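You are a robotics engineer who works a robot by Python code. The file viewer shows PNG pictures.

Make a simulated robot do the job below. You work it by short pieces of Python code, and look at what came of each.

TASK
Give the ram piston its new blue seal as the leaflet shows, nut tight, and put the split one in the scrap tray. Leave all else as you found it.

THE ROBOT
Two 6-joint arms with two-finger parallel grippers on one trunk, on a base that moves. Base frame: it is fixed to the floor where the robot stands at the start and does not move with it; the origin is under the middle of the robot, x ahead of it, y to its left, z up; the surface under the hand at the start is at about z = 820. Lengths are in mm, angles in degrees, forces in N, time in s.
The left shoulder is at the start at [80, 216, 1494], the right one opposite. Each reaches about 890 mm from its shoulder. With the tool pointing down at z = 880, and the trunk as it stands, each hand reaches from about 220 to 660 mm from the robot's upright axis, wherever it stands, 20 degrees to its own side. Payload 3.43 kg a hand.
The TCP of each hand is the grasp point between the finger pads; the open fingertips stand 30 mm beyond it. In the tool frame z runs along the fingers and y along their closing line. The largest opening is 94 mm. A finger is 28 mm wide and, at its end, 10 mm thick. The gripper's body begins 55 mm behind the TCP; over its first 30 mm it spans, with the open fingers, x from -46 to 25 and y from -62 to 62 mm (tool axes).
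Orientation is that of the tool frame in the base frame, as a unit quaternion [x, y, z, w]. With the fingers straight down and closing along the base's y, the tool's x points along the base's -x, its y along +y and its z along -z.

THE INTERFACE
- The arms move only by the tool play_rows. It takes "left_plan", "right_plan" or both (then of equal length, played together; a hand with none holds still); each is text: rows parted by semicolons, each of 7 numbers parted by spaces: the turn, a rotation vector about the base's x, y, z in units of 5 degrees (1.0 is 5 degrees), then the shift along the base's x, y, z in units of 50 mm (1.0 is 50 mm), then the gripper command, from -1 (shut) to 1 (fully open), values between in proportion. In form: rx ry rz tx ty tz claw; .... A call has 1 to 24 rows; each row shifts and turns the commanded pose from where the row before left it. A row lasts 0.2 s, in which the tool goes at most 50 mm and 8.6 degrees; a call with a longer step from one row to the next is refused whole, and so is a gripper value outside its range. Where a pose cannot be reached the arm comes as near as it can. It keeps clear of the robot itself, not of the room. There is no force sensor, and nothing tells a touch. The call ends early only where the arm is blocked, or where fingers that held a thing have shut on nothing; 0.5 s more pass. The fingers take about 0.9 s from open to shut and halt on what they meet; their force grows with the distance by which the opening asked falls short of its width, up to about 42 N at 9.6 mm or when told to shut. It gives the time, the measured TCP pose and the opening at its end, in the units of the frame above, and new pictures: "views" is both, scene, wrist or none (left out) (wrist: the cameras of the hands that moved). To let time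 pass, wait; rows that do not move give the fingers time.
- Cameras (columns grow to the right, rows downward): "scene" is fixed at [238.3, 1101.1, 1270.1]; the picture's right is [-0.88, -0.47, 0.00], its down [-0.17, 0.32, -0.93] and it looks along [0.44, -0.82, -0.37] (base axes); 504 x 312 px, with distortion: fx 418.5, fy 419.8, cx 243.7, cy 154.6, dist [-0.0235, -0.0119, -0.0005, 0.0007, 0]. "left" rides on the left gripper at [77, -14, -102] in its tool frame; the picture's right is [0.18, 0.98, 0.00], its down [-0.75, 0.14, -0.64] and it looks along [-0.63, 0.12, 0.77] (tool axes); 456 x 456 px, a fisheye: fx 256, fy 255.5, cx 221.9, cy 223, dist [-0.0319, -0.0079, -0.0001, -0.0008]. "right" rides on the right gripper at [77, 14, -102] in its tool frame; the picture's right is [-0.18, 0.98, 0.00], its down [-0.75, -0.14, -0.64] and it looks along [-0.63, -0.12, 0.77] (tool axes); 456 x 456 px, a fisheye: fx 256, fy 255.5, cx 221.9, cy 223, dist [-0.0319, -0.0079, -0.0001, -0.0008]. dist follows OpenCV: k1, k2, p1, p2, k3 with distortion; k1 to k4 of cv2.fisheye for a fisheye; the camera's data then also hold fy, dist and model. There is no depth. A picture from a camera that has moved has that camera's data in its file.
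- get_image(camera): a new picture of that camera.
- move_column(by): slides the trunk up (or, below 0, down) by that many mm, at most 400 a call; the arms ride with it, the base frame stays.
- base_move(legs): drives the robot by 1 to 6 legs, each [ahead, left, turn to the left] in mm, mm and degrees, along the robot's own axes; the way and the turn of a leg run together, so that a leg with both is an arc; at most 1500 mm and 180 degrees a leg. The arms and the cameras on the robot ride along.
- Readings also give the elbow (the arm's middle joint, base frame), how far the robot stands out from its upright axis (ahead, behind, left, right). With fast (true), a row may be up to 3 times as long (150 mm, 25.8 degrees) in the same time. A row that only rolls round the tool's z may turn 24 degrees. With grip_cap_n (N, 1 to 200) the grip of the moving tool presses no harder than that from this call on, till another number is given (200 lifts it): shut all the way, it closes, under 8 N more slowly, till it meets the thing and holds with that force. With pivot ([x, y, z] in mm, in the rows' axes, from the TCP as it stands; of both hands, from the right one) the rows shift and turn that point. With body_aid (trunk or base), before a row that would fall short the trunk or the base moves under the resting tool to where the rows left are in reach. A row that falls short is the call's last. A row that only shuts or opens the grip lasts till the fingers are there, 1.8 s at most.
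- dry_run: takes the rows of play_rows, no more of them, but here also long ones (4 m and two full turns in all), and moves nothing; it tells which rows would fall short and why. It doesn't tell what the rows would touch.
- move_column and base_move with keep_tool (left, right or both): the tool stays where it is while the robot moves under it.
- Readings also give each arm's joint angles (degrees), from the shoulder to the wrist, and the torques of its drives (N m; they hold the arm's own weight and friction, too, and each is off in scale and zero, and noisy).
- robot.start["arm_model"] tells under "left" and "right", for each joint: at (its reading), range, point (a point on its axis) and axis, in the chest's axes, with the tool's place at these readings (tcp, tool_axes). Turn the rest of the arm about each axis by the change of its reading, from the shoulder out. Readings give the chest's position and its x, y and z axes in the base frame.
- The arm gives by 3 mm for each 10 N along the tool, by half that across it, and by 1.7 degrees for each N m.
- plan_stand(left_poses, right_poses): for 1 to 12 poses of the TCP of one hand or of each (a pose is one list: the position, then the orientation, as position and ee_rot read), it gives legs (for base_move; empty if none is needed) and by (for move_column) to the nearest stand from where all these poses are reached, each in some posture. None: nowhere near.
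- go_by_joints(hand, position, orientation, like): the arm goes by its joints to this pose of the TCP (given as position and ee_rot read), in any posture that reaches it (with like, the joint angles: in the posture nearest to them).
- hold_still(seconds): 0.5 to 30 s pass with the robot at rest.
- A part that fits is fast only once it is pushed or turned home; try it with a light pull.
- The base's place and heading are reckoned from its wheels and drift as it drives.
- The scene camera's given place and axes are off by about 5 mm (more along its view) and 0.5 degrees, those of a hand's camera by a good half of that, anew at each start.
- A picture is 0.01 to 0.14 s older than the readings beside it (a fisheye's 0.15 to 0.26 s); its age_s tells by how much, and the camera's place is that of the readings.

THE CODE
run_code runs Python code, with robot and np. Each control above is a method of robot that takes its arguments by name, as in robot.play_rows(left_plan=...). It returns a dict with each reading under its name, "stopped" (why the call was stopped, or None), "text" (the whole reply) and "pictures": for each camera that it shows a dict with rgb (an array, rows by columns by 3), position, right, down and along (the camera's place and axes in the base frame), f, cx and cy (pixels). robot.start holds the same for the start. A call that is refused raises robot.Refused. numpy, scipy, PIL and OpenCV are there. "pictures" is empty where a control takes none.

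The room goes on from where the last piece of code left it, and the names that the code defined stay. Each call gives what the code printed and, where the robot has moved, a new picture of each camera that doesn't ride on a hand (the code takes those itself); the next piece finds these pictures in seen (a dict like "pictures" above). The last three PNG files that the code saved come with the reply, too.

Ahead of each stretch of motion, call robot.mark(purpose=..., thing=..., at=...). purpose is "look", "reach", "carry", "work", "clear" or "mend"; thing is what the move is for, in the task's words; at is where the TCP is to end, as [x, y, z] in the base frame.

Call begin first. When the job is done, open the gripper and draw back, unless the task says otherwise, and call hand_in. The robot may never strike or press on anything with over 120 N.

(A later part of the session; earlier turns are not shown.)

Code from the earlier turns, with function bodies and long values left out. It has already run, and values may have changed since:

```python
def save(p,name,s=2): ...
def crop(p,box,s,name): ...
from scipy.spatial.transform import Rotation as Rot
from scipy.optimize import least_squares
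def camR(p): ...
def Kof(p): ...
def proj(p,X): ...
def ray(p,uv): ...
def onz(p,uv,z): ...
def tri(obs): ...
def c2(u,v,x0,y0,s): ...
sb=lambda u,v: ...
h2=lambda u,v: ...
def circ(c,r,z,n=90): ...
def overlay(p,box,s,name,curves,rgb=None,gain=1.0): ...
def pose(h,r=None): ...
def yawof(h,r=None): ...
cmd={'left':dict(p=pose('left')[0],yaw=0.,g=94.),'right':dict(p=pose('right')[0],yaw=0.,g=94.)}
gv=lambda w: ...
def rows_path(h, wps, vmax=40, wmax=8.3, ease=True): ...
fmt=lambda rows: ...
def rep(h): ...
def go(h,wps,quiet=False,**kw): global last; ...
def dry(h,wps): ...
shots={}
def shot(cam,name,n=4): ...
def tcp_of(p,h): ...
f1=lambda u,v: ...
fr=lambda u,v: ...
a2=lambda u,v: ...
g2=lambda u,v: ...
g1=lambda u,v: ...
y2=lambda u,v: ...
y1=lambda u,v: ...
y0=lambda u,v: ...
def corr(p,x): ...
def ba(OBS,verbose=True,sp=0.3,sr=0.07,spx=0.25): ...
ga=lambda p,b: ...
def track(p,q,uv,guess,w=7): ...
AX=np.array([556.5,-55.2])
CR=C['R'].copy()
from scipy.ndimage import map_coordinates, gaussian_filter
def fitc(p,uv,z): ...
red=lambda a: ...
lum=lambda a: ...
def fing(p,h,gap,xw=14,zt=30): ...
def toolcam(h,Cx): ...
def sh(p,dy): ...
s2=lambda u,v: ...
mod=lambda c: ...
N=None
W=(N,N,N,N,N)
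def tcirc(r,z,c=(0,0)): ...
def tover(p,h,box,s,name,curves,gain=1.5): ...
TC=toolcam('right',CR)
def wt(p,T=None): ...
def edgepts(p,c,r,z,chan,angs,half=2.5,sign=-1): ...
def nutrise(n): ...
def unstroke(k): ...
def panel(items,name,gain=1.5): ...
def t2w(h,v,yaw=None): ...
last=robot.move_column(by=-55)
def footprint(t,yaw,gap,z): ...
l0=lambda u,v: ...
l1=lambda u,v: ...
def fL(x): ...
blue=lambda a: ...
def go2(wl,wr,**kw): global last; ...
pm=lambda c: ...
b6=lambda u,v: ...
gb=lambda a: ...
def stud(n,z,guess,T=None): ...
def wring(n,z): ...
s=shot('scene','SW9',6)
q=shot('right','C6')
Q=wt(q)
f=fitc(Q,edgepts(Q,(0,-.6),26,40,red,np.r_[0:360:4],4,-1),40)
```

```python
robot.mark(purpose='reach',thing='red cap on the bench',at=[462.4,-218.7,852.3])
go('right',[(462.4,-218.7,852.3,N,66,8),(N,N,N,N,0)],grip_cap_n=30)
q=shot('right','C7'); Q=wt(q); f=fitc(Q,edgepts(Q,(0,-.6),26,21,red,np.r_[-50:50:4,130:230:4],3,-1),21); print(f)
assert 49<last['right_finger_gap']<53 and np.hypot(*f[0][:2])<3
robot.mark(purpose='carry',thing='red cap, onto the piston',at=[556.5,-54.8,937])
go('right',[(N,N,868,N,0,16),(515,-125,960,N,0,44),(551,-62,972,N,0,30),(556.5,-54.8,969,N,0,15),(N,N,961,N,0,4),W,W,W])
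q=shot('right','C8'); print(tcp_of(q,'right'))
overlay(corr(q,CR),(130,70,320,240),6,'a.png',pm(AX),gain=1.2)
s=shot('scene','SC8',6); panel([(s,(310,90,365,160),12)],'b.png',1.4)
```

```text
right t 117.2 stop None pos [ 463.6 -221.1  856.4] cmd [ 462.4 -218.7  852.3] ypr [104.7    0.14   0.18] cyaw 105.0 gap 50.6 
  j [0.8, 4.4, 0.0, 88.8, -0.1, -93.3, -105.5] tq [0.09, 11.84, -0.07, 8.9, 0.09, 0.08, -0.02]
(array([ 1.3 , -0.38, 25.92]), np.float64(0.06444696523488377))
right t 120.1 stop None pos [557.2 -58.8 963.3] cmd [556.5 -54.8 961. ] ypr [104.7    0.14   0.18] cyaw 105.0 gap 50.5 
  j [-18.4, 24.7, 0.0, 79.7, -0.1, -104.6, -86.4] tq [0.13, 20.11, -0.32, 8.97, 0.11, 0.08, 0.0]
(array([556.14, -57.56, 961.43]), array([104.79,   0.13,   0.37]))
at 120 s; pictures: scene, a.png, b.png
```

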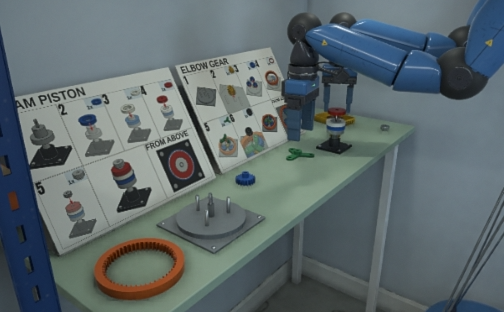

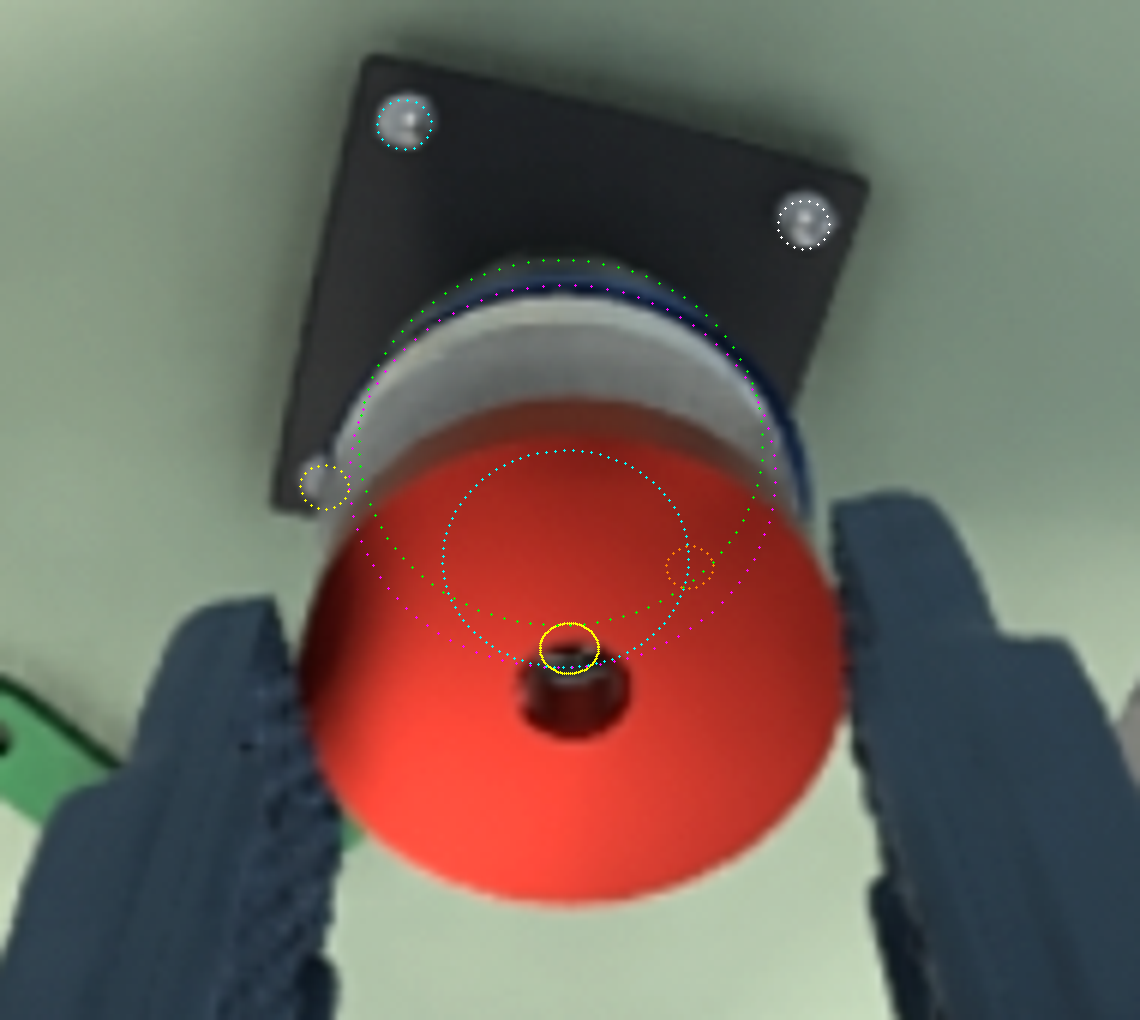

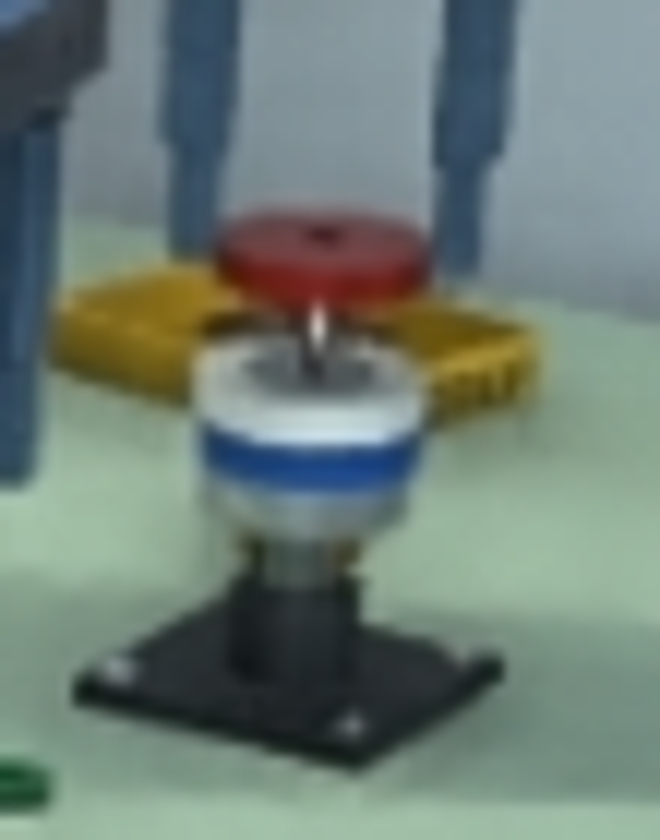

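```python
PA=np.radians(-10.2); HS=39.7; ZT,ZB=827.5,821.5
def plate_obs(Q):
    img=gaussian_filter(Q['rgb'][...,1].astype(float),.5); rgbf=Q['rgb'].astype(float); out=[]
    for k in range(4):
        a=PA+k*np.pi/2; n=np.array([np.cos(a),np.sin(a)]); t=np.array([-n[1],n[0]])
        z=ZB if (Q['position'][:2]-AX)@n>HS else ZT
        for s_ in np.linspace(-36,36,37):
            rr=np.linspace(HS-3.5,HS+3.5,71); P=np.c_[AX+rr[:,None]*n+s_*t,np.full(71,z)]; uv=proj(Q,P)
            v=map_coordinates(img,[uv[:,1],uv[:,0]],order=3,prefilter=False); g=np.gradient(v); i=np.argmax(g)
            ci=rgbf[int(round(uv[5,1])),int(round(uv[5,0]))]; co=rgbf[int(round(uv[-1,1])),int(round(uv[-1,0]))]
            if 8<i<62 and co[1]>co[0]+3 and co[1]>co[2]+1 and np.ptp(ci)<12 and ci[1]<.68*co[1]: out.append((uv[i],n,z))
    return out
def plate_pose(name,zprior=None):
    Q=corr(shots[name],CR); x=np.zeros(4)
    def mv(x):
        q=dict(Q); Rz=Rot.from_euler('z',x[3],degrees=True); c=np.r_[AX,0]
        q['position']=Rz.apply(Q['position']-c)+c+x[:3]
        for k in ('right','down','along'): q[k]=Rz.apply(Q[k])
        return q
    for it in range(2):
        ob=plate_obs(mv(x)); UV=np.array([o[0] for o in ob]); Nn=np.array([o[1] for o in ob]); Z=np.array([o[2] for o in ob])
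        o=least_squares(lambda x:np.r_[((onz(mv(x),UV,Z)[:,:2]-AX)*Nn).sum(1)-HS,x[:3]*.05],x,loss='cauchy',f_scale=.15); x=o.x
    return mv(x),x,len(ob),np.median(np.abs(o.fun))
gs={'C1':c2(594,486,130,110,6),'C2':c2(296,382,150,100,4),'W1':c2(570,588,130,110,6),'W2':c2(300,431,150,100,4),'O1':c2(566,679,130,110,6),'O3':c2(297,453,150,100,4),'W8':c2(560,737,130,70,6),'W9':c2(306,431,150,100,4)}
for n,g in gs.items():
    Q,x,k,e=plate_pose(n); t=tcp_of(shots[n],'right')[0]
    print(n,x,k,round(e,3),'tcpz %.1f'%(t[2]+x[2]),'stud',onz(Q,g,926.3)[0])
for n in ('C2','C3','C8'):
    Q,x,k,e=plate_pose(n); t=tcp_of(shots[n],'right')[0]; z=t[2]+x[2]
    T=wt(shots[n]); uv=edgepts(T,(.5,-.4),26,21,red,np.r_[-50:50:3,130:230:3],2,-1); r21=fitc(T,uv,21)[0]; zt=21+(26.08-r21[2])/.21
    print(n,x,k,e,'tcpz',z,r21,zt,fitc(Q,uv,z-zt))
```

```text
C1 [-1.41  0.55 -1.9   0.16] 96 0.091 tcpz 937.1 stud [556.54 -57.58 926.3 ]
C2 [-0.02  0.51 -2.13  0.26] 98 0.095 tcpz 935.6 stud [556.84 -57.61 926.3 ]
W1 [-0.83  0.   -3.02  0.22] 99 0.097 tcpz 925.0 stud [556.66 -57.92 926.3 ]
W2 [-0.81 -0.01 -2.84  0.09] 93 0.092 tcpz 925.1 stud [556.74 -58.08 926.3 ]
O1 [-2.29  1.36 -2.72  0.26] 95 0.085 tcpz 912.5 stud [556.71 -58.36 926.3 ]
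O3 [-0.06  2.29 -3.58  0.13] 94 0.082 tcpz 918.2 stud [557.26 -57.94 926.3 ]
W8 [-2.04  1.39 -2.83  0.28] 94 0.094 tcpz 938.8 stud [556.84 -57.7  926.3 ]
W9 [-0.73  1.68 -2.78  0.29] 95 0.085 tcpz 924.6 stud [556.71 -57.94 926.3 ]
C2 [-0.02  0.51 -2.13  0.26] 98 0.09536073509558207 tcpz 935.5848657654379 [ 0.15 -0.35 26.06] 21.09695819858586 (array([555.59, -55.75,  26.05]), np.float64(0.061640127365687934))
C3 [-1.53  1.44 -2.01  0.14] 97 0.09289164973618824 tcpz 967.1685696606189 [ 0.12 -0.4  26.1 ] 20.895467448489413 (array([551.63, -56.13,  26.03]), np.float64(0.06549666631814793))
C8 [-0.31  1.29 -2.69  0.14] 93 0.09523303775182157 tcpz 958.7391075321196 [ 1.28 -0.4  25.9 ] 21.859528035910273 (array([556.34, -57.  ,  26.05]), np.float64(0.0655125380194452))
at 120 s; pictures: none, as the robot has not moved
```

```python
robot.mark(purpose='carry',thing='red cap, onto the stud',at=[556.8,-53.9,935])
go('right',[(556.8,-53.9,959.5,N,0),W,(N,N,951,N,0,2.2),W])
if last['right_joint torques'][1]>17.5 and last['right_position'][2]<955:
    go('right',[(N,N,940,N,0,4),(N,N,934.5,N,0,3),W,W])
q=shot('right','C9'); print(tcp_of(q,'right'))
panel([(shots[n],(150,100,300,250),4) for n in ['C2','C9']],'a.png',1.2)
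s=shot('scene','SC9',6); panel([(shots['SC1'],(310,90,365,160),10),(s,(310,90,365,160),10)],'b.png',1.4)
```

```text
right t 121.6 stop None pos [557.1 -55.6 952.7] cmd [556.8 -53.9 951. ] ypr [104.7    0.14   0.18] cyaw 105.0 gap 50.5 
  j [-18.5, 24.8, 0.0, 77.8, -0.1, -102.8, -86.3] tq [0.08, 19.23, -0.13, 9.04, 0.1, 0.12, 0.0]
right t 123.1 stop None pos [556.8 -56.6 940.1] cmd [556.8 -53.9 934.5] ypr [104.7    0.14   0.18] cyaw 105.0 gap 50.5 
  j [-18.5, 24.7, 0.0, 75.4, -0.1, -100.4, -86.2] tq [-0.34, 15.92, -0.31, 6.46, 0.42, 0.52, 0.04]
(array([556.94, -56.29, 939.48]), array([104.61,   0.19,   0.24]))
at 123 s; pictures: scene, a.png, b.png
```

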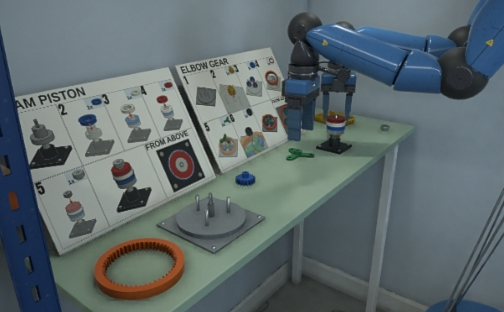

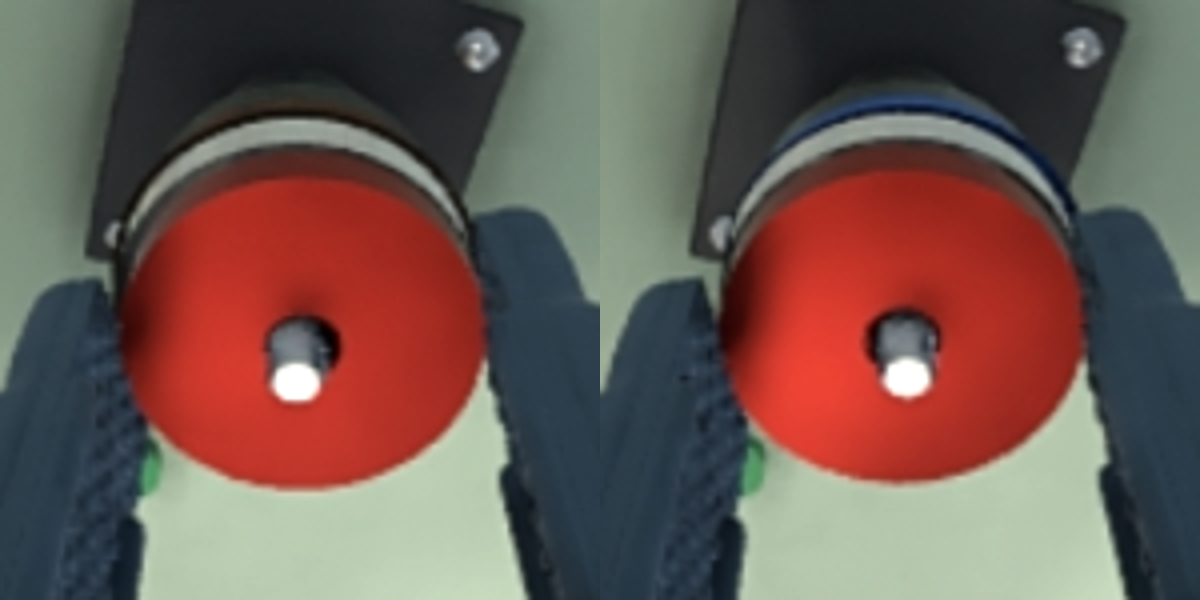

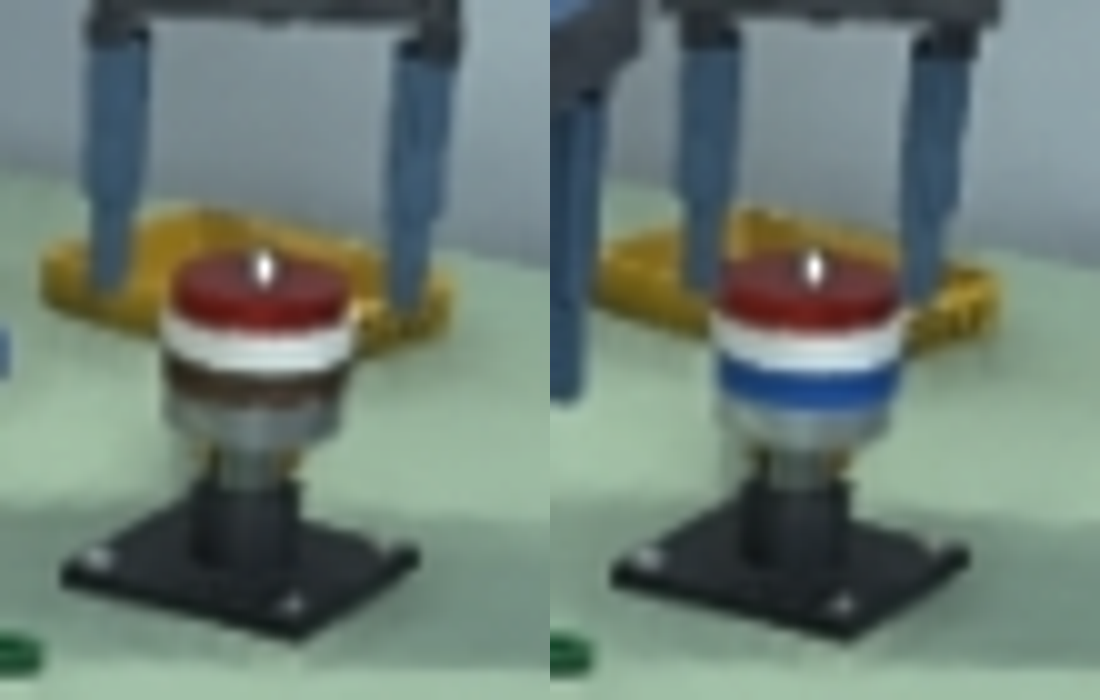

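```python
print(onz(corr(shots['C6'],CR),h2(509,129),836.5), onz(corr(shots['C4'],CR),h2(519,127),836.5))
robot.mark(purpose='clear',thing='red cap, seated on the piston',at=[556.8,-53.9,968])
go('right',[(N,N,938,N,68),(N,N,N,N,68)],quiet=True); assert last['right_finger_gap']>60
go('right',[(N,N,950,N,68,12),(N,N,968,N,68,18)],quiet=True)
robot.mark(purpose='reach',thing='nut on the bench',at=[454,-288.5,852])
go('right',[(530,-112,964,118,50,34),(461,-274,888,148,48,45),(454,-288.5,872,150,48,12),W,W])
q=shot('right','N3'); print(tcp_of(q,'right')); Q=wt(q)
tover(q,'right',(160,110,300,240),7,'a.png',[tcirc(14.5,37),tcirc(4.3,37)])
print(fitc(Q,edgepts(Q,(0,-.5),4.4,37,lambda a:a[...,2],np.arange(0,360,10),2.5,1),37))
```

```text
[[ 454.05 -293.18  836.5 ]] [[ 454.67 -291.97  836.5 ]]
right t 127.2 stop None pos [ 453.6 -289.3  875.1] cmd [ 454.  -288.5  872. ] ypr [149.87  -0.25  -0.05] cyaw 150.0 gap 48.2 
  j [11.2, 3.9, 0.0, 92.7, 0.1, -97.0, -161.0] tq [-0.04, 11.81, 0.29, 9.05, 0.01, 0.05, 0.0]
(array([ 453.04, -289.69,  872.78]), array([149.77,  -0.35,   0.  ]))
(array([1.6 , 0.47, 4.41]), np.float64(0.0916073245055627))
at 127 s; pictures: scene, a.png
```

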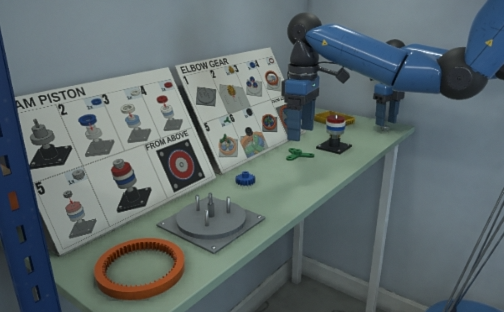

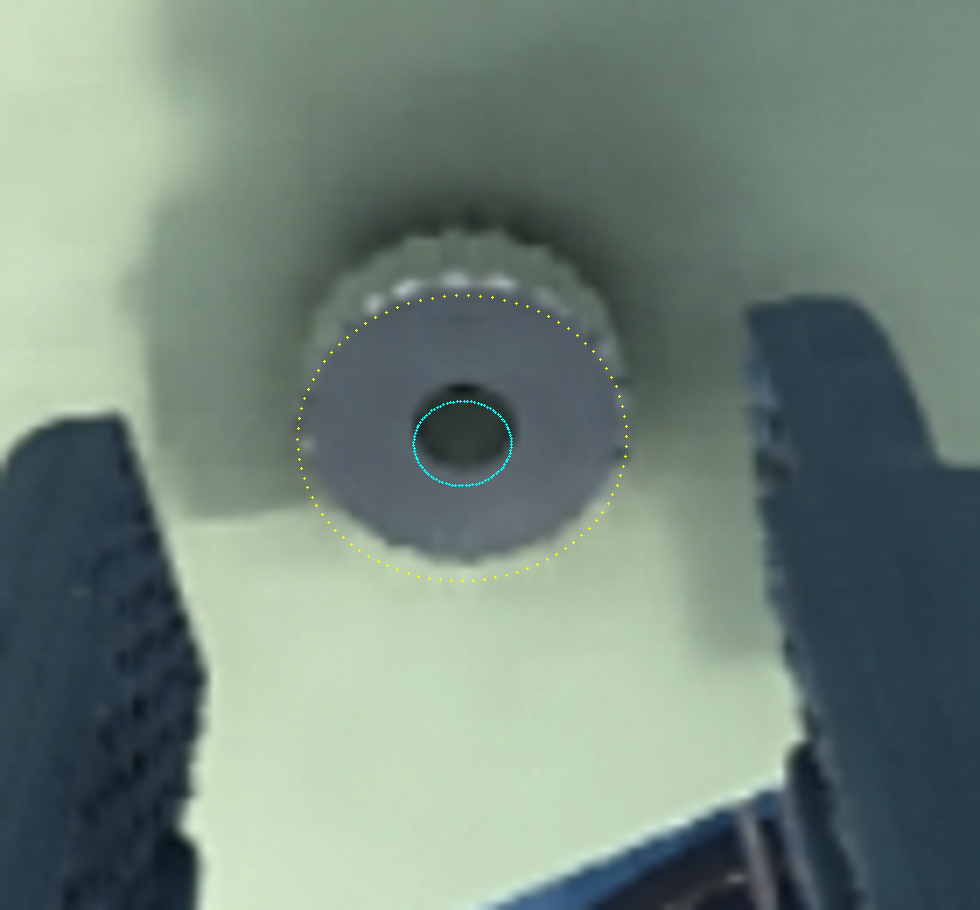

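```python
robot.mark(purpose='reach',thing='nut on the bench',at=[454.5,-290,852])
go('right',[(454.5,-290,852,N,42,8),(N,N,N,N,0)],grip_cap_n=200)
def hole(n,z=17):
    Q=wt(shots[n]); c=(0,-.5)
    for i in range(2): f=fitc(Q,edgepts(Q,c,4.4,z,lambda a:a[...,2],np.arange(0,360,10),2.2,1),z); c=f[0]
    return f
q=shot('right','N4'); f=hole('N4'); print(f,tcp_of(q,'right'))
assert 25.5<last['right_finger_gap']<29 and np.hypot(*f[0][:2])<3
robot.mark(purpose='carry',thing='nut, onto the stud',at=[556.3,-53.2,952])
go('right',[(N,N,868,N,0,16),(515,-135,958,168,0,44),(551,-62,972,177,0,30),(556.3,-53.2,969,180,0,15),(N,N,960,N,0,4),W,W,W])
q=shot('right','N5'); print(tcp_of(q,'right'),hole('N5'))
overlay(corr(q,CR),(130,60,320,230),6,'a.png',pm(AX),gain=1.4)
s=shot('scene','SN5',6); panel([(s,(310,90,365,160),12)],'b.png',1.4)
HS=40.2
for n in ('R4','R6','R9','R13','R16','Ru5','N5'):
    Q,x,k,e=plate_pose(n); t=tcp_of(shots[n],'right')[0]; z=t[2]+x[2]; h=hole(n)[0]; uv=proj(TC,[h[0],h[1],17])
    print(n,x,k,round(e,3),'tcp',t+x[:3],'hole',h,onz(Q,uv,z-17)[0])
```

```text
right t 129.1 stop None pos [ 453.3 -290.8  854.7] cmd [ 454.5 -290.   852. ] ypr [149.73   0.09   0.33] cyaw 150.0 gap 27.2 
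  j [11.3, 4.1, 0.0, 88.7, -0.3, -92.9, -161.1] tq [0.29, 11.63, -0.43, 8.49, 0.07, 0.08, -0.05]
(array([-2.02, -0.76,  4.42]), np.float64(0.08298279582246772)) (array([ 455.45, -291.13,  852.39]), array([149.69,   0.24,   0.32]))
right t 132.4 stop None pos [555.4 -54.9 961.4] cmd [556.3 -53.2 960. ] ypr [179.66   0.     0.11] cyaw 180.0 gap 27.2 
  j [-18.7, 24.7, 0.0, 79.5, -0.3, -104.3, -161.0] tq [0.28, 19.53, -0.4, 8.98, 0.08, 0.1, -0.05]
(array([556.61, -55.67, 960.02]), array([179.44,   0.09,   0.24])) (array([-2.02, -0.76,  4.33]), np.float64(0.07577233034388133))
R4 [ 0.81 -0.23  0.35  0.26] 95 0.096 tcp [556.53 -55.83 947.14] hole [-0.19 -0.79  4.27] [555.83 -55.39 930.14]
R6 [ 0.39 -0.31  0.01  0.06] 92 0.099 tcp [556.3  -55.23 947.91] hole [-0.28 -0.68  4.28] [555.9  -54.61 930.91]
R9 [-0.13 -0.53 -0.14  0.32] 94 0.101 tcp [557.88 -55.35 950.89] hole [-0.72 -0.57  4.22] [557.14 -54.83 933.89]
R13 [-0.96 -0.89  0.22 -0.47] 94 0.108 tcp [556.3  -55.61 951.6 ] hole [ 0.52 -0.57  4.22] [556.75 -55.04 934.6 ]
R16 [-1.16 -0.14 -1.25 -0.69] 93 0.11 tcp [556.98 -55.44 951.37] hole [-1.13 -0.66  4.31] [555.84 -54.83 934.37]
Ru5 [-0.74 -0.66  0.99 -0.72] 95 0.085 tcp [557.04 -55.48 955.87] hole [-2.07 -0.67  4.27] [555.   -54.82 938.87]
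N5 [-0.53  0.58  0.64  0.15] 91 0.095 tcp [556.08 -55.09 960.66] hole [-2.02 -0.76  4.33] [554.1  -54.38 943.66]
at 132 s; pictures: scene, a.png, b.png
```

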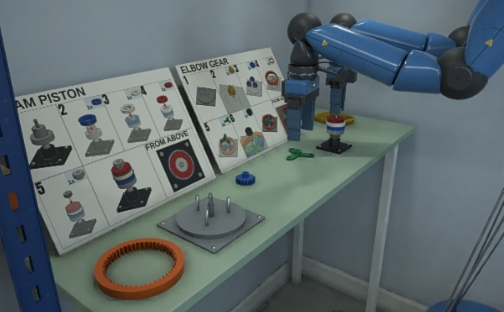

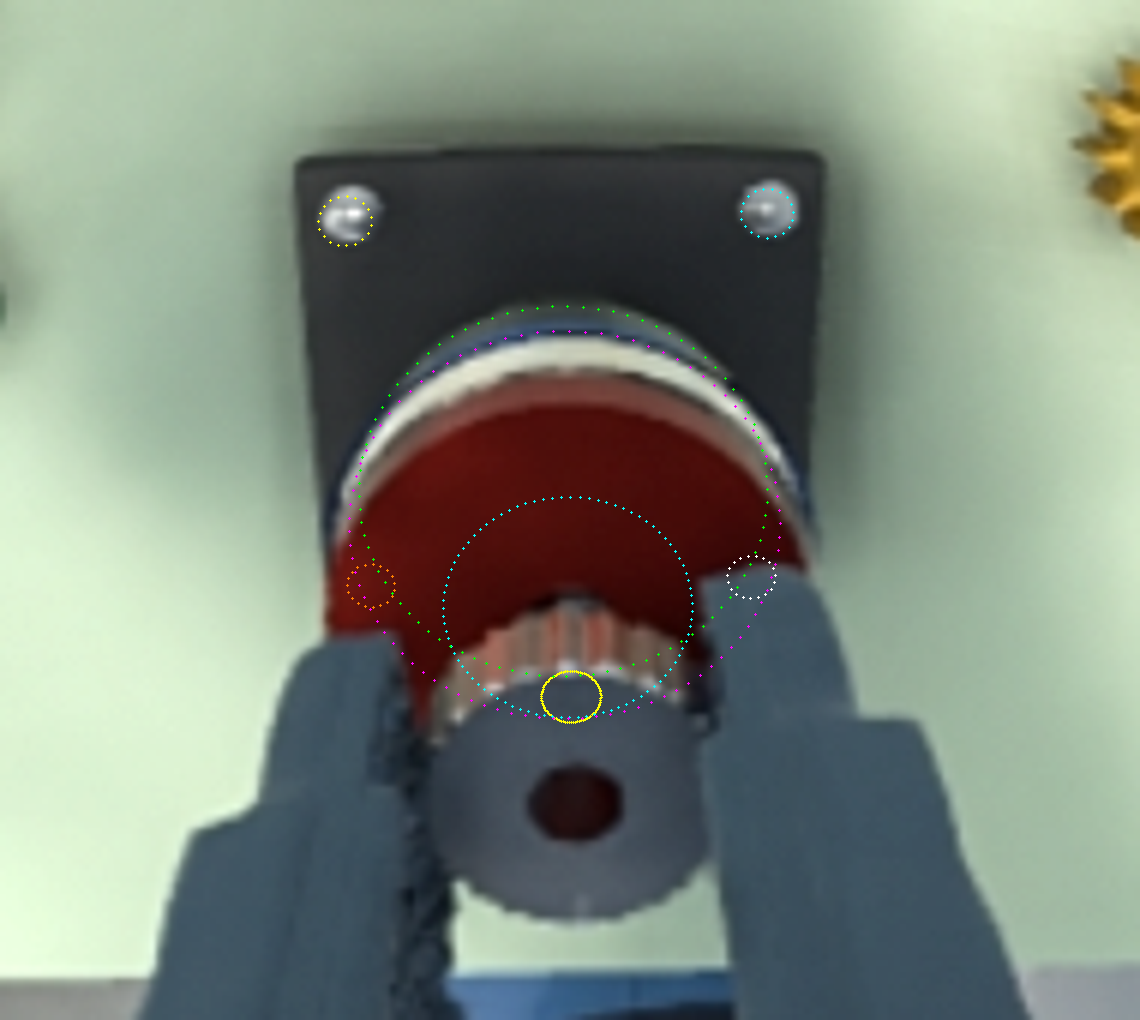

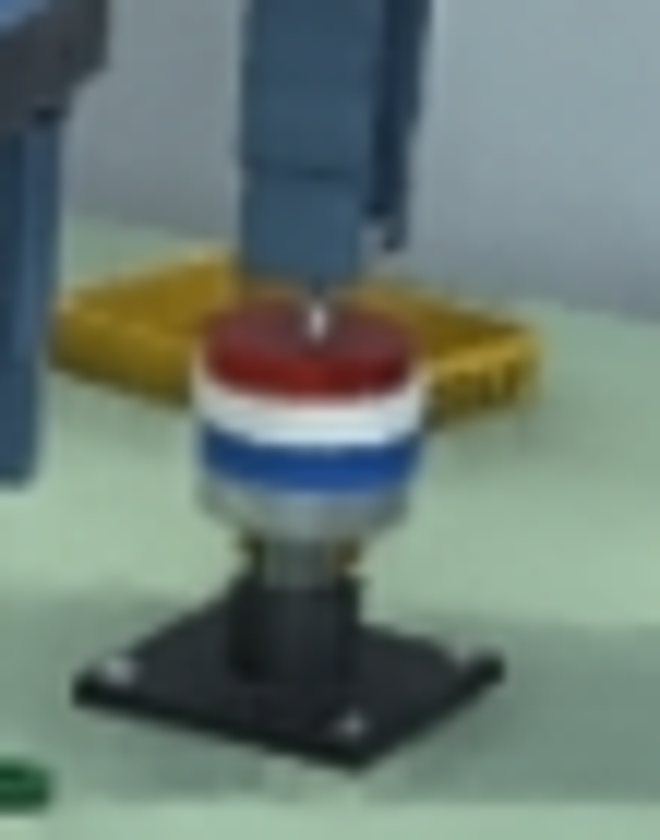

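```python
robot.mark(purpose='carry',thing='nut, onto the stud',at=[558.5,-53.6,951])
go('right',[(558.5,-53.6,959,N,0),W,(N,N,957.5,N,0),W,W])
def nutpose(n,zt=17.4):
    Q,x,k,e=plate_pose(n); t=tcp_of(shots[n],'right')[0]; z=t[2]+x[2]; h=hole(n)[0]; uv=proj(TC,[h[0],h[1],17]); w=onz(Q,uv,z-zt)[0]
    print(n,k,round(e,3),'tcp read',t,'plate',t+x[:3],'hole',h,w); return w
shot('right','N6'); w=nutpose('N6'); d=np.array([556.45,-54.85])-w[:2]; print(d)
assert np.linalg.norm(d)<1.5
c=cmd['right']['p']
go('right',[(c[0]+.7*d[0],c[1]+.7*d[1],956.5,N,0),(N,N,950.5,N,0,2),W,W])
shot('right','N7'); nutpose('N7')
panel([(shots[n],(175,105,275,220),5) for n in ['R16','N6','N7']],'a.png')
```

```text
right t 133.5 stop None pos [558.3 -54.7 958.9] cmd [558.5 -53.6 957.5] ypr [179.66   0.     0.11] cyaw 180.0 gap 27.2 
  j [-18.6, 25.0, 0.0, 78.6, -0.3, -103.6, -161.1] tq [0.32, 19.16, -0.4, 8.96, 0.09, 0.09, -0.01]
N6 90 0.095 tcp read [559.19 -55.1  957.52] plate [558.38 -55.48 958.02] hole [-2.04 -0.75  4.28] [556.12 -54.73 940.62]
[ 0.33 -0.12]
right t 135.1 stop None pos [558.  -55.7 953.4] cmd [558.73 -53.68 950.5 ] ypr [179.54  -0.23   0.12] cyaw 180.0 gap 27.2 
  j [-18.5, 25.1, 0.0, 77.5, -0.1, -102.9, -161.2] tq [0.8, 18.76, -0.39, 7.53, -0.28, 0.71, 0.01]
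N7 91 0.11 tcp read [557.99 -55.94 953.38] plate [558.48 -55.37 953.83] hole [-2.03 -0.75  4.28] [556.15 -54.66 936.43]
at 135 s; pictures: scene, a.png
```

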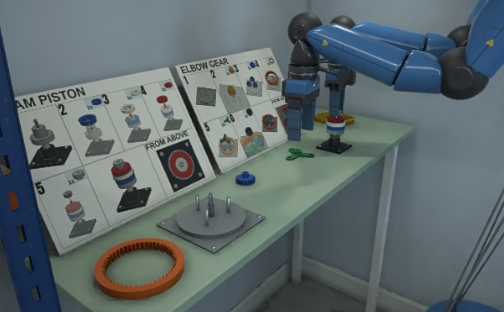

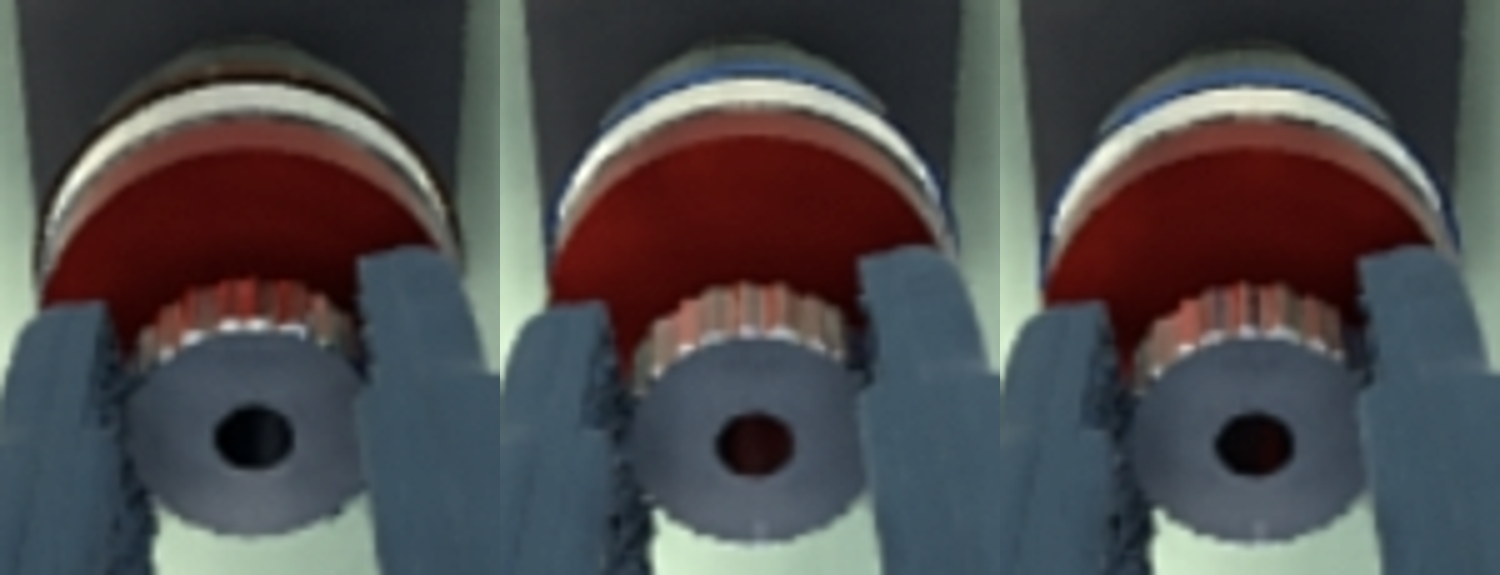

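```python
off=np.array([-2.2,0.]); A=cmd['right']['p'][:2]+t2w('right',off); print(A)
robot.mark(purpose='work',thing='nut: screw it on',at=[A[0],A[1],949.5])
wps=[]
for i in range(1,39):
    y=180-320*i/38; p_=A-t2w('right',off,y); wps.append((p_[0],p_[1],950.5-1.1*i/38,y,0,40,8.5))
go('right',wps+[W])
shot('right','N8'); nutpose('N8')
go('right',[(N,N,954.5,N,0,2.6),W])
shot('right','N9'); nutpose('N9')
panel([(shots[n],(175,105,275,220),5) for n in ['R14','N8','N9']],'a.png')
```

```text
[556.53 -53.68]
right t 143.6 stop None pos [557.6 -54.8 951.4] cmd [558.22 -52.27 949.4 ] ypr [-140.48   -0.22   -0.08] cyaw -140.0 gap 27.6 
  j [-18.7, 24.9, 0.0, 77.2, -0.1, -102.3, 159.0] tq [-0.03, 24.77, -0.11, 10.32, 0.39, 1.12, 0.03]
N8 95 0.084 tcp read [557.74 -53.65 950.65] plate [557.33 -54.7  951.07] hole [-2.3  -0.83  4.28] [554.78 -55.82 933.67]
right t 144.2 stop None pos [557.6 -54.8 951.4] cmd [558.22 -52.27 954.5 ] ypr [-140.48   -0.15    0.07] cyaw -140.0 gap 27.6 
  j [-18.7, 24.6, 0.0, 77.9, -0.2, -102.6, 159.0] tq [0.41, 29.14, -0.17, 13.64, 0.06, 0.67, -0.03]
N9 94 0.107 tcp read [557.82 -53.58 950.67] plate [557.49 -54.6  950.94] hole [-2.3  -0.85  4.3 ] [554.95 -55.63 933.54]
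at 144 s; pictures: scene, a.png
```

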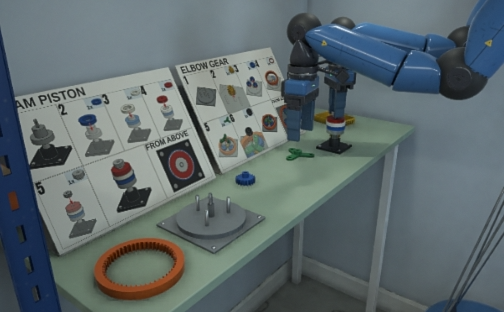

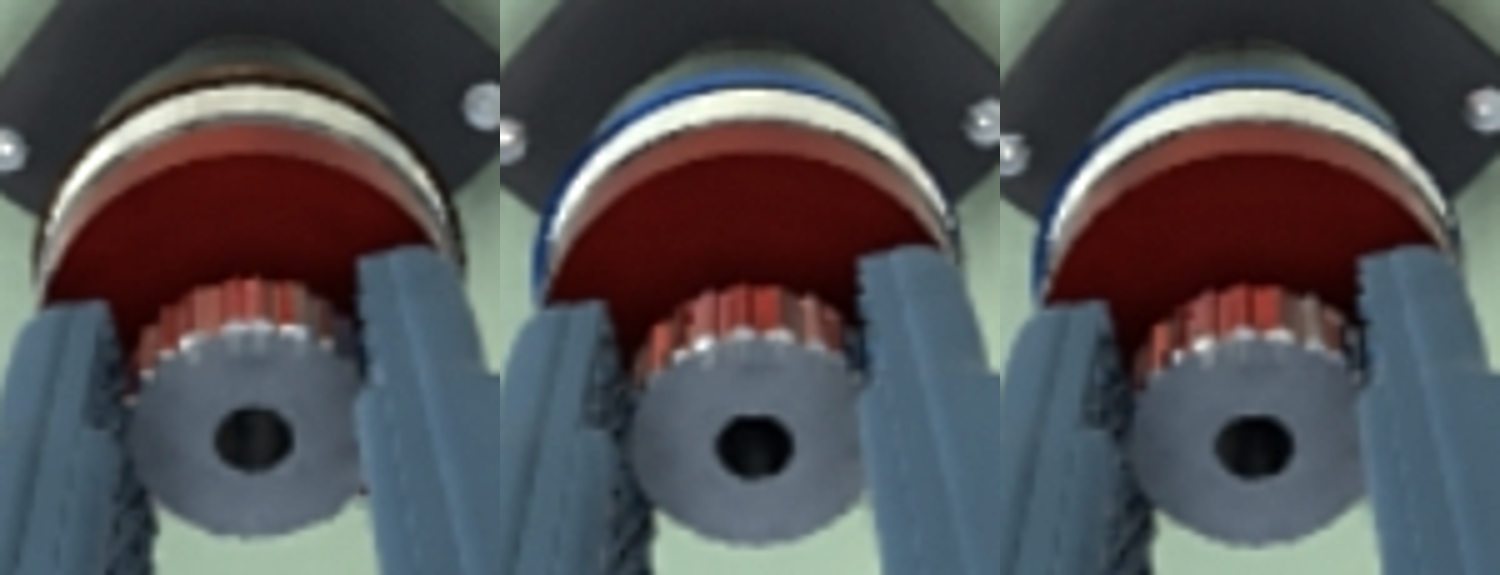

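```python
robot.mark(purpose='work',thing='nut: screw it on, second stroke',at=[556.3,-53.8,948])
go('right',[(N,N,950,N,42),(N,N,N,N,42)],quiet=True); assert last['right_finger_gap']>34
go('right',[(556.3,-53.8,949.5,-132,42),(N,N,N,180,42,40,23),W,W])
shot('right','N10'); nutpose('N10',16)
tover(shots['N10'],'right',(160,120,300,250),6,'a.png',[tcirc(14.5,16),tcirc(4.3,16)])
```

```text
right t 148.7 stop None pos [556.9 -55.6 953. ] cmd [556.3 -53.8 949.5] ypr [-179.89   -0.23    0.34] cyaw 180.0 gap 42.2 
  j [-18.6, 24.9, 0.0, 77.6, -0.2, -102.8, -161.5] tq [0.21, 20.09, -0.02, 8.75, 0.11, 0.16, 0.06]
N10 91 0.094 tcp read [558.57 -55.29 950.69] plate [557.69 -55.36 952.39] hole [-0.86 -0.68  4.29] [557.45 -54.9  936.39]
at 149 s; pictures: scene, a.png
```

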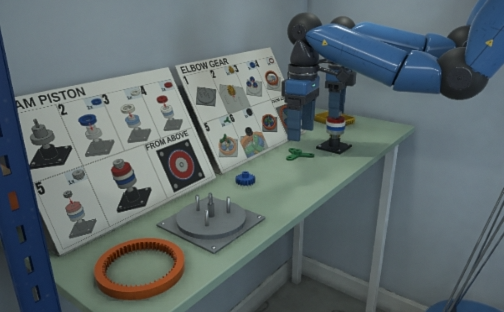

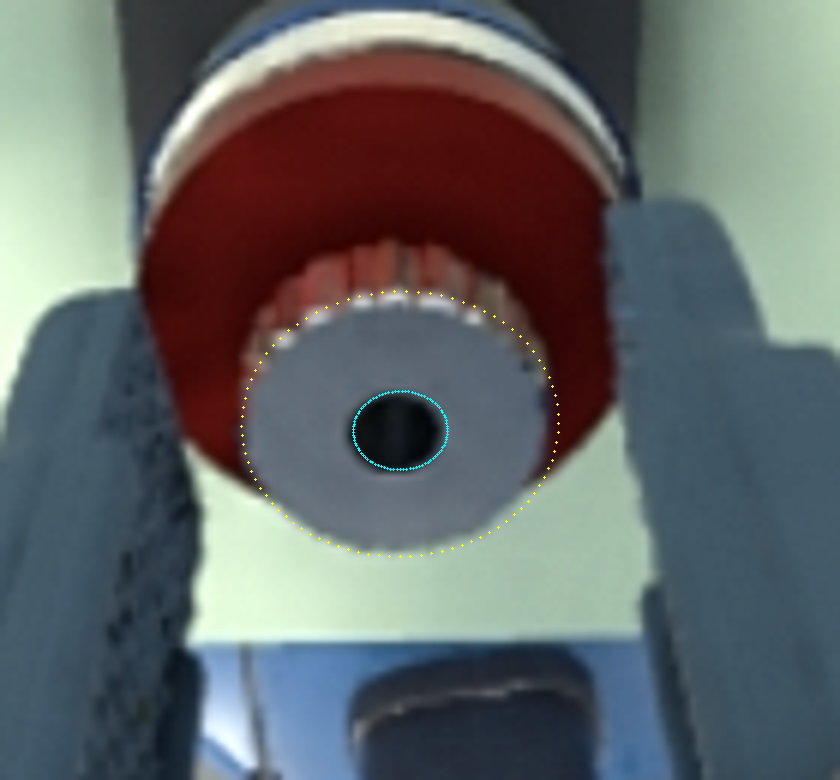

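```python
go('right',[(555.4,-53.8,949,N,36),(N,N,N,N,0),(N,N,N,24,0,40,20),(N,N,948,16,0),(N,N,N,-140,0,40,20),W])
shot('right','N11'); nutpose('N11',17)
if abs(last['right_joint torques'][6])<.2 and not last['stopped']:
    robot.mark(purpose='work',thing='nut: screw it on, third stroke',at=[555.4,-53.8,947])
    go('right',[(N,N,N,N,42),(N,N,N,180,42,40,23),(N,N,N,N,0)])
    shot('right','N12'); nutpose('N12',17)
    go('right',[(N,N,N,24,0,40,20),(N,N,946.9,16,0),(N,N,N,-140,0,40,20),W])
    shot('right','N13'); nutpose('N13',17)
    panel([(shots[n],(175,105,275,220),4) for n in ['R4','N11','N12','N13']],'a.png')
s=shot('scene','SN13',6); panel([(shots['S3'],(310,90,365,160),10),(s,(310,90,365,160),10)],'b.png',1.4)
```

```text
right t 153.1 stop None pos [557.2 -55.7 950.9] cmd [555.4 -53.8 948. ] ypr [-140.23    0.11    0.04] cyaw -140.0 gap 26.6 
  j [-18.6, 24.5, 0.0, 78.1, -0.1, -102.4, 158.9] tq [0.43, 16.92, -0.23, 8.22, -0.01, -0.21, 0.05]
N11 94 0.079 tcp read [557.87 -54.04 950.14] plate [557.11 -55.29 951.09] hole [-0.93 -0.68  4.23] [555.92 -55.32 934.09]
right t 157.9 stop None pos [556.6 -57.6 950.3] cmd [555.4 -53.8 948. ] ypr [-180.      0.11    0.  ] cyaw 180.0 gap 27.0 
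  j [-18.6, 24.4, 0.0, 77.9, -0.1, -102.2, -161.5] tq [0.41, 17.81, -0.55, 7.71, 0.03, -0.36, 0.02]
N12 88 0.093 tcp read [557.67 -55.54 948.2 ] plate [556.76 -55.61 949.07] hole [-1.64 -0.74  4.35] [555.18 -54.9  932.07]
right t 161.7 stop None pos [555.9 -54.8 950. ] cmd [555.4 -53.8 946.9] ypr [-140.12    0.22    0.08] cyaw -140.0 gap 27.0 
  j [-18.6, 24.3, 0.0, 77.9, -0.1, -102.0, 158.7] tq [0.65, 19.52, -0.22, 8.71, -0.06, -0.28, -0.04]
N13 93 0.088 tcp read [557.07 -55.02 947.32] plate [556.9  -55.12 948.65] hole [-1.6  -0.83  4.31] [555.24 -55.6  931.65]
at 162 s; pictures: scene, a.png, b.png
```

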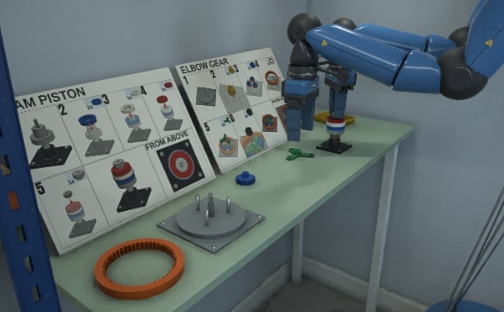

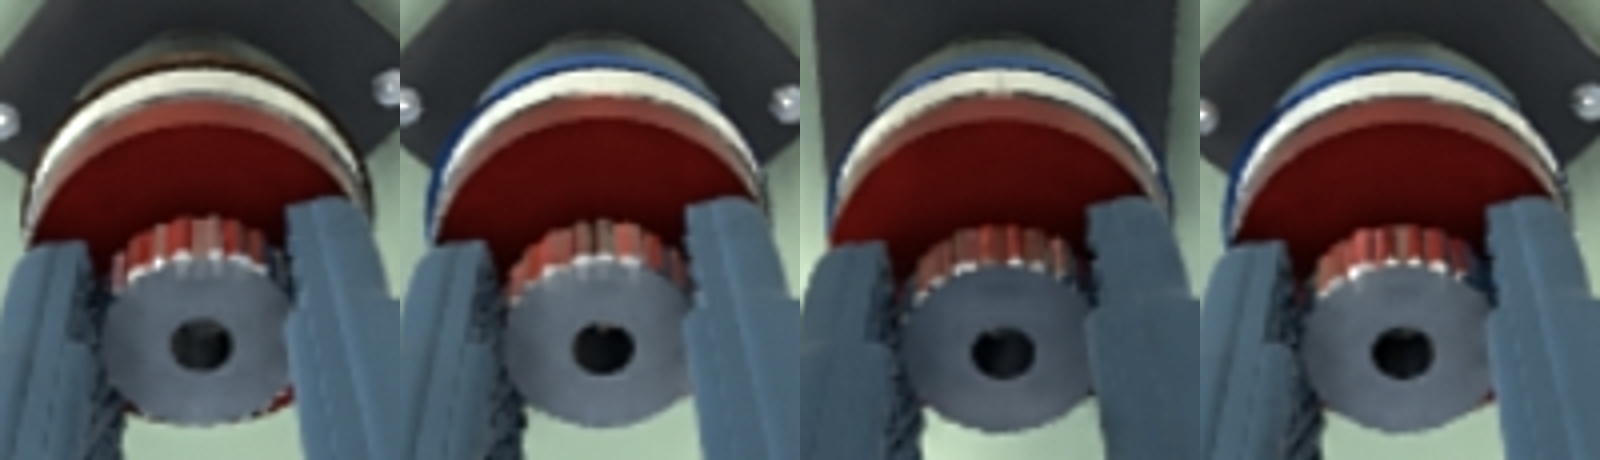

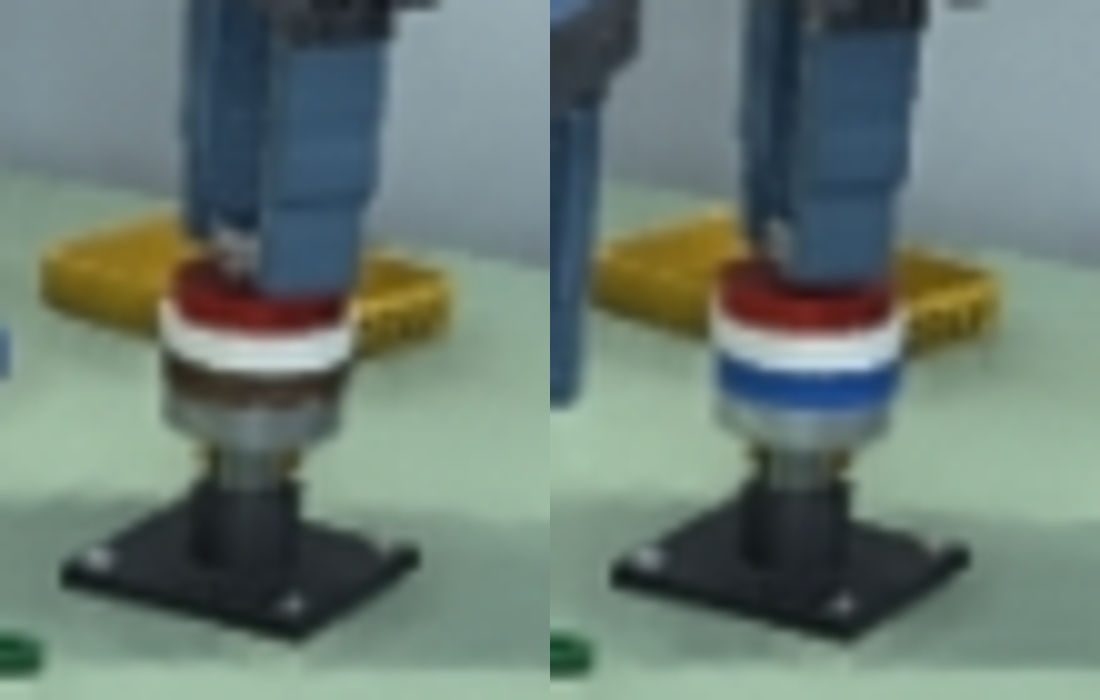

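```python
robot.mark(purpose='work',thing='nut: screw it on, fourth stroke',at=[555.2,-53.8,947.3])
go('right',[(N,N,N,N,42),(555.2,-53.8,948.4,-132,42),(N,N,N,180,42,40,23),(N,N,N,N,0)])
shot('right','N14'); nutpose('N14',17)
go('right',[(N,N,N,24,0,40,20),(N,N,947.3,16,0),(N,N,N,-140,0,40,18),W])
shot('right','N15'); nutpose('N15',17); ns=['R4','N14','N15']
if abs(last['right_joint torques'][6])<.15 and not last['stopped']:
    robot.mark(purpose='work',thing='nut: turn it tight',at=[555.2,-53.8,947])
    go('right',[(N,N,N,N,42),(N,N,N,180,42,40,23),(N,N,N,N,0)])
    shot('right','N16'); nutpose('N16',17); ns.append('N16')
panel([(shots[n],(175,105,275,220),4) for n in ns],'a.png')
```

```text
right t 166.5 stop None pos [557.3 -55.  951.5] cmd [555.2 -53.8 948.4] ypr [-180.     -0.11    0.  ] cyaw 180.0 gap 27.1 
  j [-18.5, 24.5, 0.0, 77.9, 0.0, -102.3, -161.5] tq [0.15, 20.81, -0.32, 9.05, 0.03, 0.17, -0.01]
N14 89 0.096 tcp read [556.96 -55.34 949.86] plate [557.4  -55.75 949.93] hole [-0.62 -0.58  4.24] [556.79 -55.15 932.93]
right t 170.6 stop None pos [556.6 -56.3 950.2] cmd [555.2 -53.8 947.3] ypr [-140.38    0.25   -0.03] cyaw -140.0 gap 27.1 
  j [-18.4, 24.3, 0.0, 78.0, 0.3, -102.1, 158.8] tq [1.53, 18.73, -0.18, 8.81, -0.5, -0.49, 0.04]
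N15 93 0.088 tcp read [555.82 -54.21 950.14] plate [557.19 -55.38 949.4 ] hole [-0.56 -0.58  4.21] [556.4  -55.24 932.4 ]
right t 175.1 stop None pos [555.8 -56.6 948.7] cmd [555.2 -53.8 947.3] ypr [-179.66    0.11   -0.11] cyaw 180.0 gap 26.7 
  j [-18.5, 24.3, 0.0, 78.0, 0.1, -102.2, -161.8] tq [1.19, 21.26, 0.06, 8.84, -0.34, 0.41, -0.01]
N16 86 0.074 tcp read [557.35 -54.99 948.62] plate [556.03 -55.62 948.65] hole [ 0.56 -0.56  4.23] [556.63 -55.02 931.65]
at 175 s; pictures: scene, a.png
```

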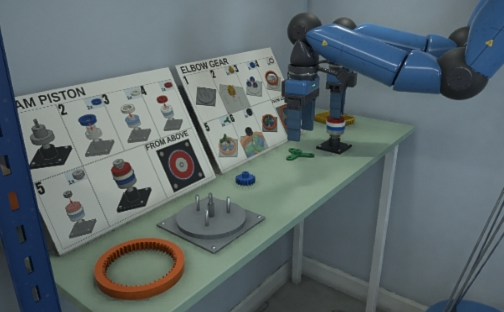

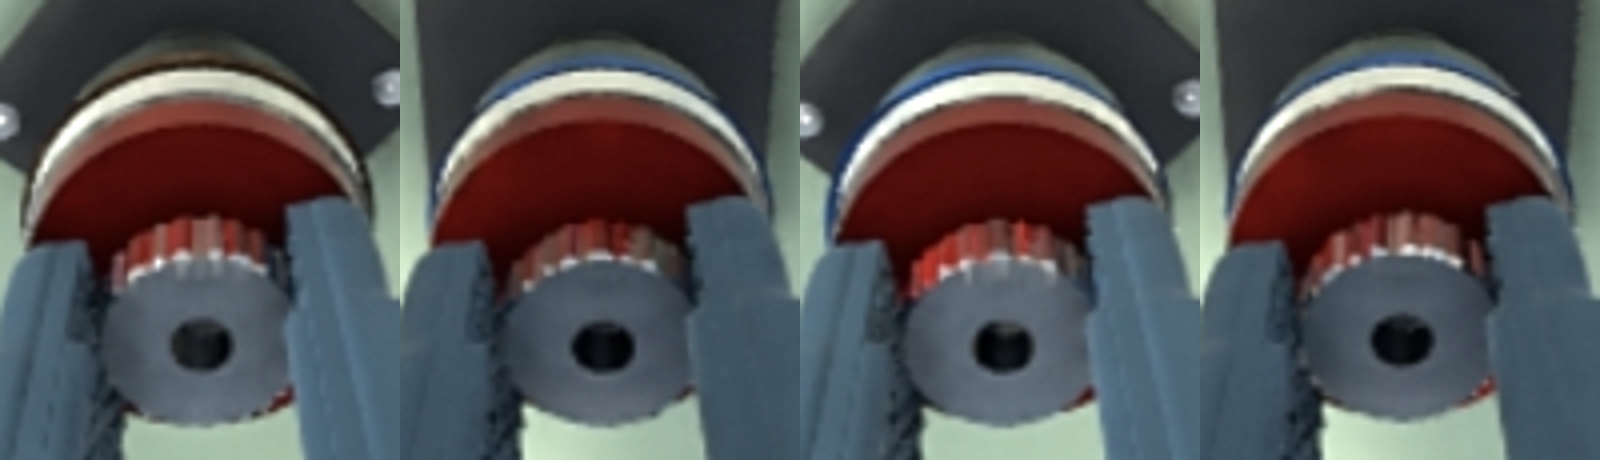

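```python
robot.mark(purpose='work',thing='nut: turn it tight',at=[555.2,-53.8,947])
y=180
for st in [80,40,30,30,30,30,40,40]:
    y-=st
    go('right',[(N,N,N,y,0,40,10.1)],quiet=True)
    print(y,yawof('right'),last['right_finger_gap'],last['right_joint torques'],last['stopped'])
    if abs(last['right_joint torques'][6])>.2 or last['stopped']: break
shot('right','N17'); nutpose('N17',17)
panel([(shots[n],(175,105,275,220),5) for n in ['R4','N16','N17']],'a.png')
```

```text
100 [99.98 -0.01  0.16] 26.7 [0.79, 21.35, -0.42, 9.61, -0.02, 0.28, 0.06] None
60 [60.    0.14  0.21] 26.7 [1.05, 19.99, -0.57, 8.8, -0.04, -0.31, 0.05] None
30 [30.13  0.03 -0.11] 26.7 [-0.14, 19.18, -0.19, 8.11, 0.37, -0.43, 0.08] None
0 [ 0.23 -0.11  0.11] 26.7 [-1.28, 18.07, -0.31, 9.2, 0.5, -0.44, 0.12] None
-30 [-29.66  -0.19   0.17] 26.6 [-0.08, 18.55, -0.39, 8.97, 0.35, -0.38, 0.18] None
-60 [-59.59  -0.36   0.07] 26.6 [0.52, 19.22, -0.49, 8.93, -0.07, -0.33, 0.21] None
N17 93 0.059 tcp read [557.45 -54.41 947.31] plate [556.92 -55.21 948.27] hole [ 0.34 -0.63  4.25] [556.23 -55.26 931.27]
at 182 s; pictures: scene, a.png
```

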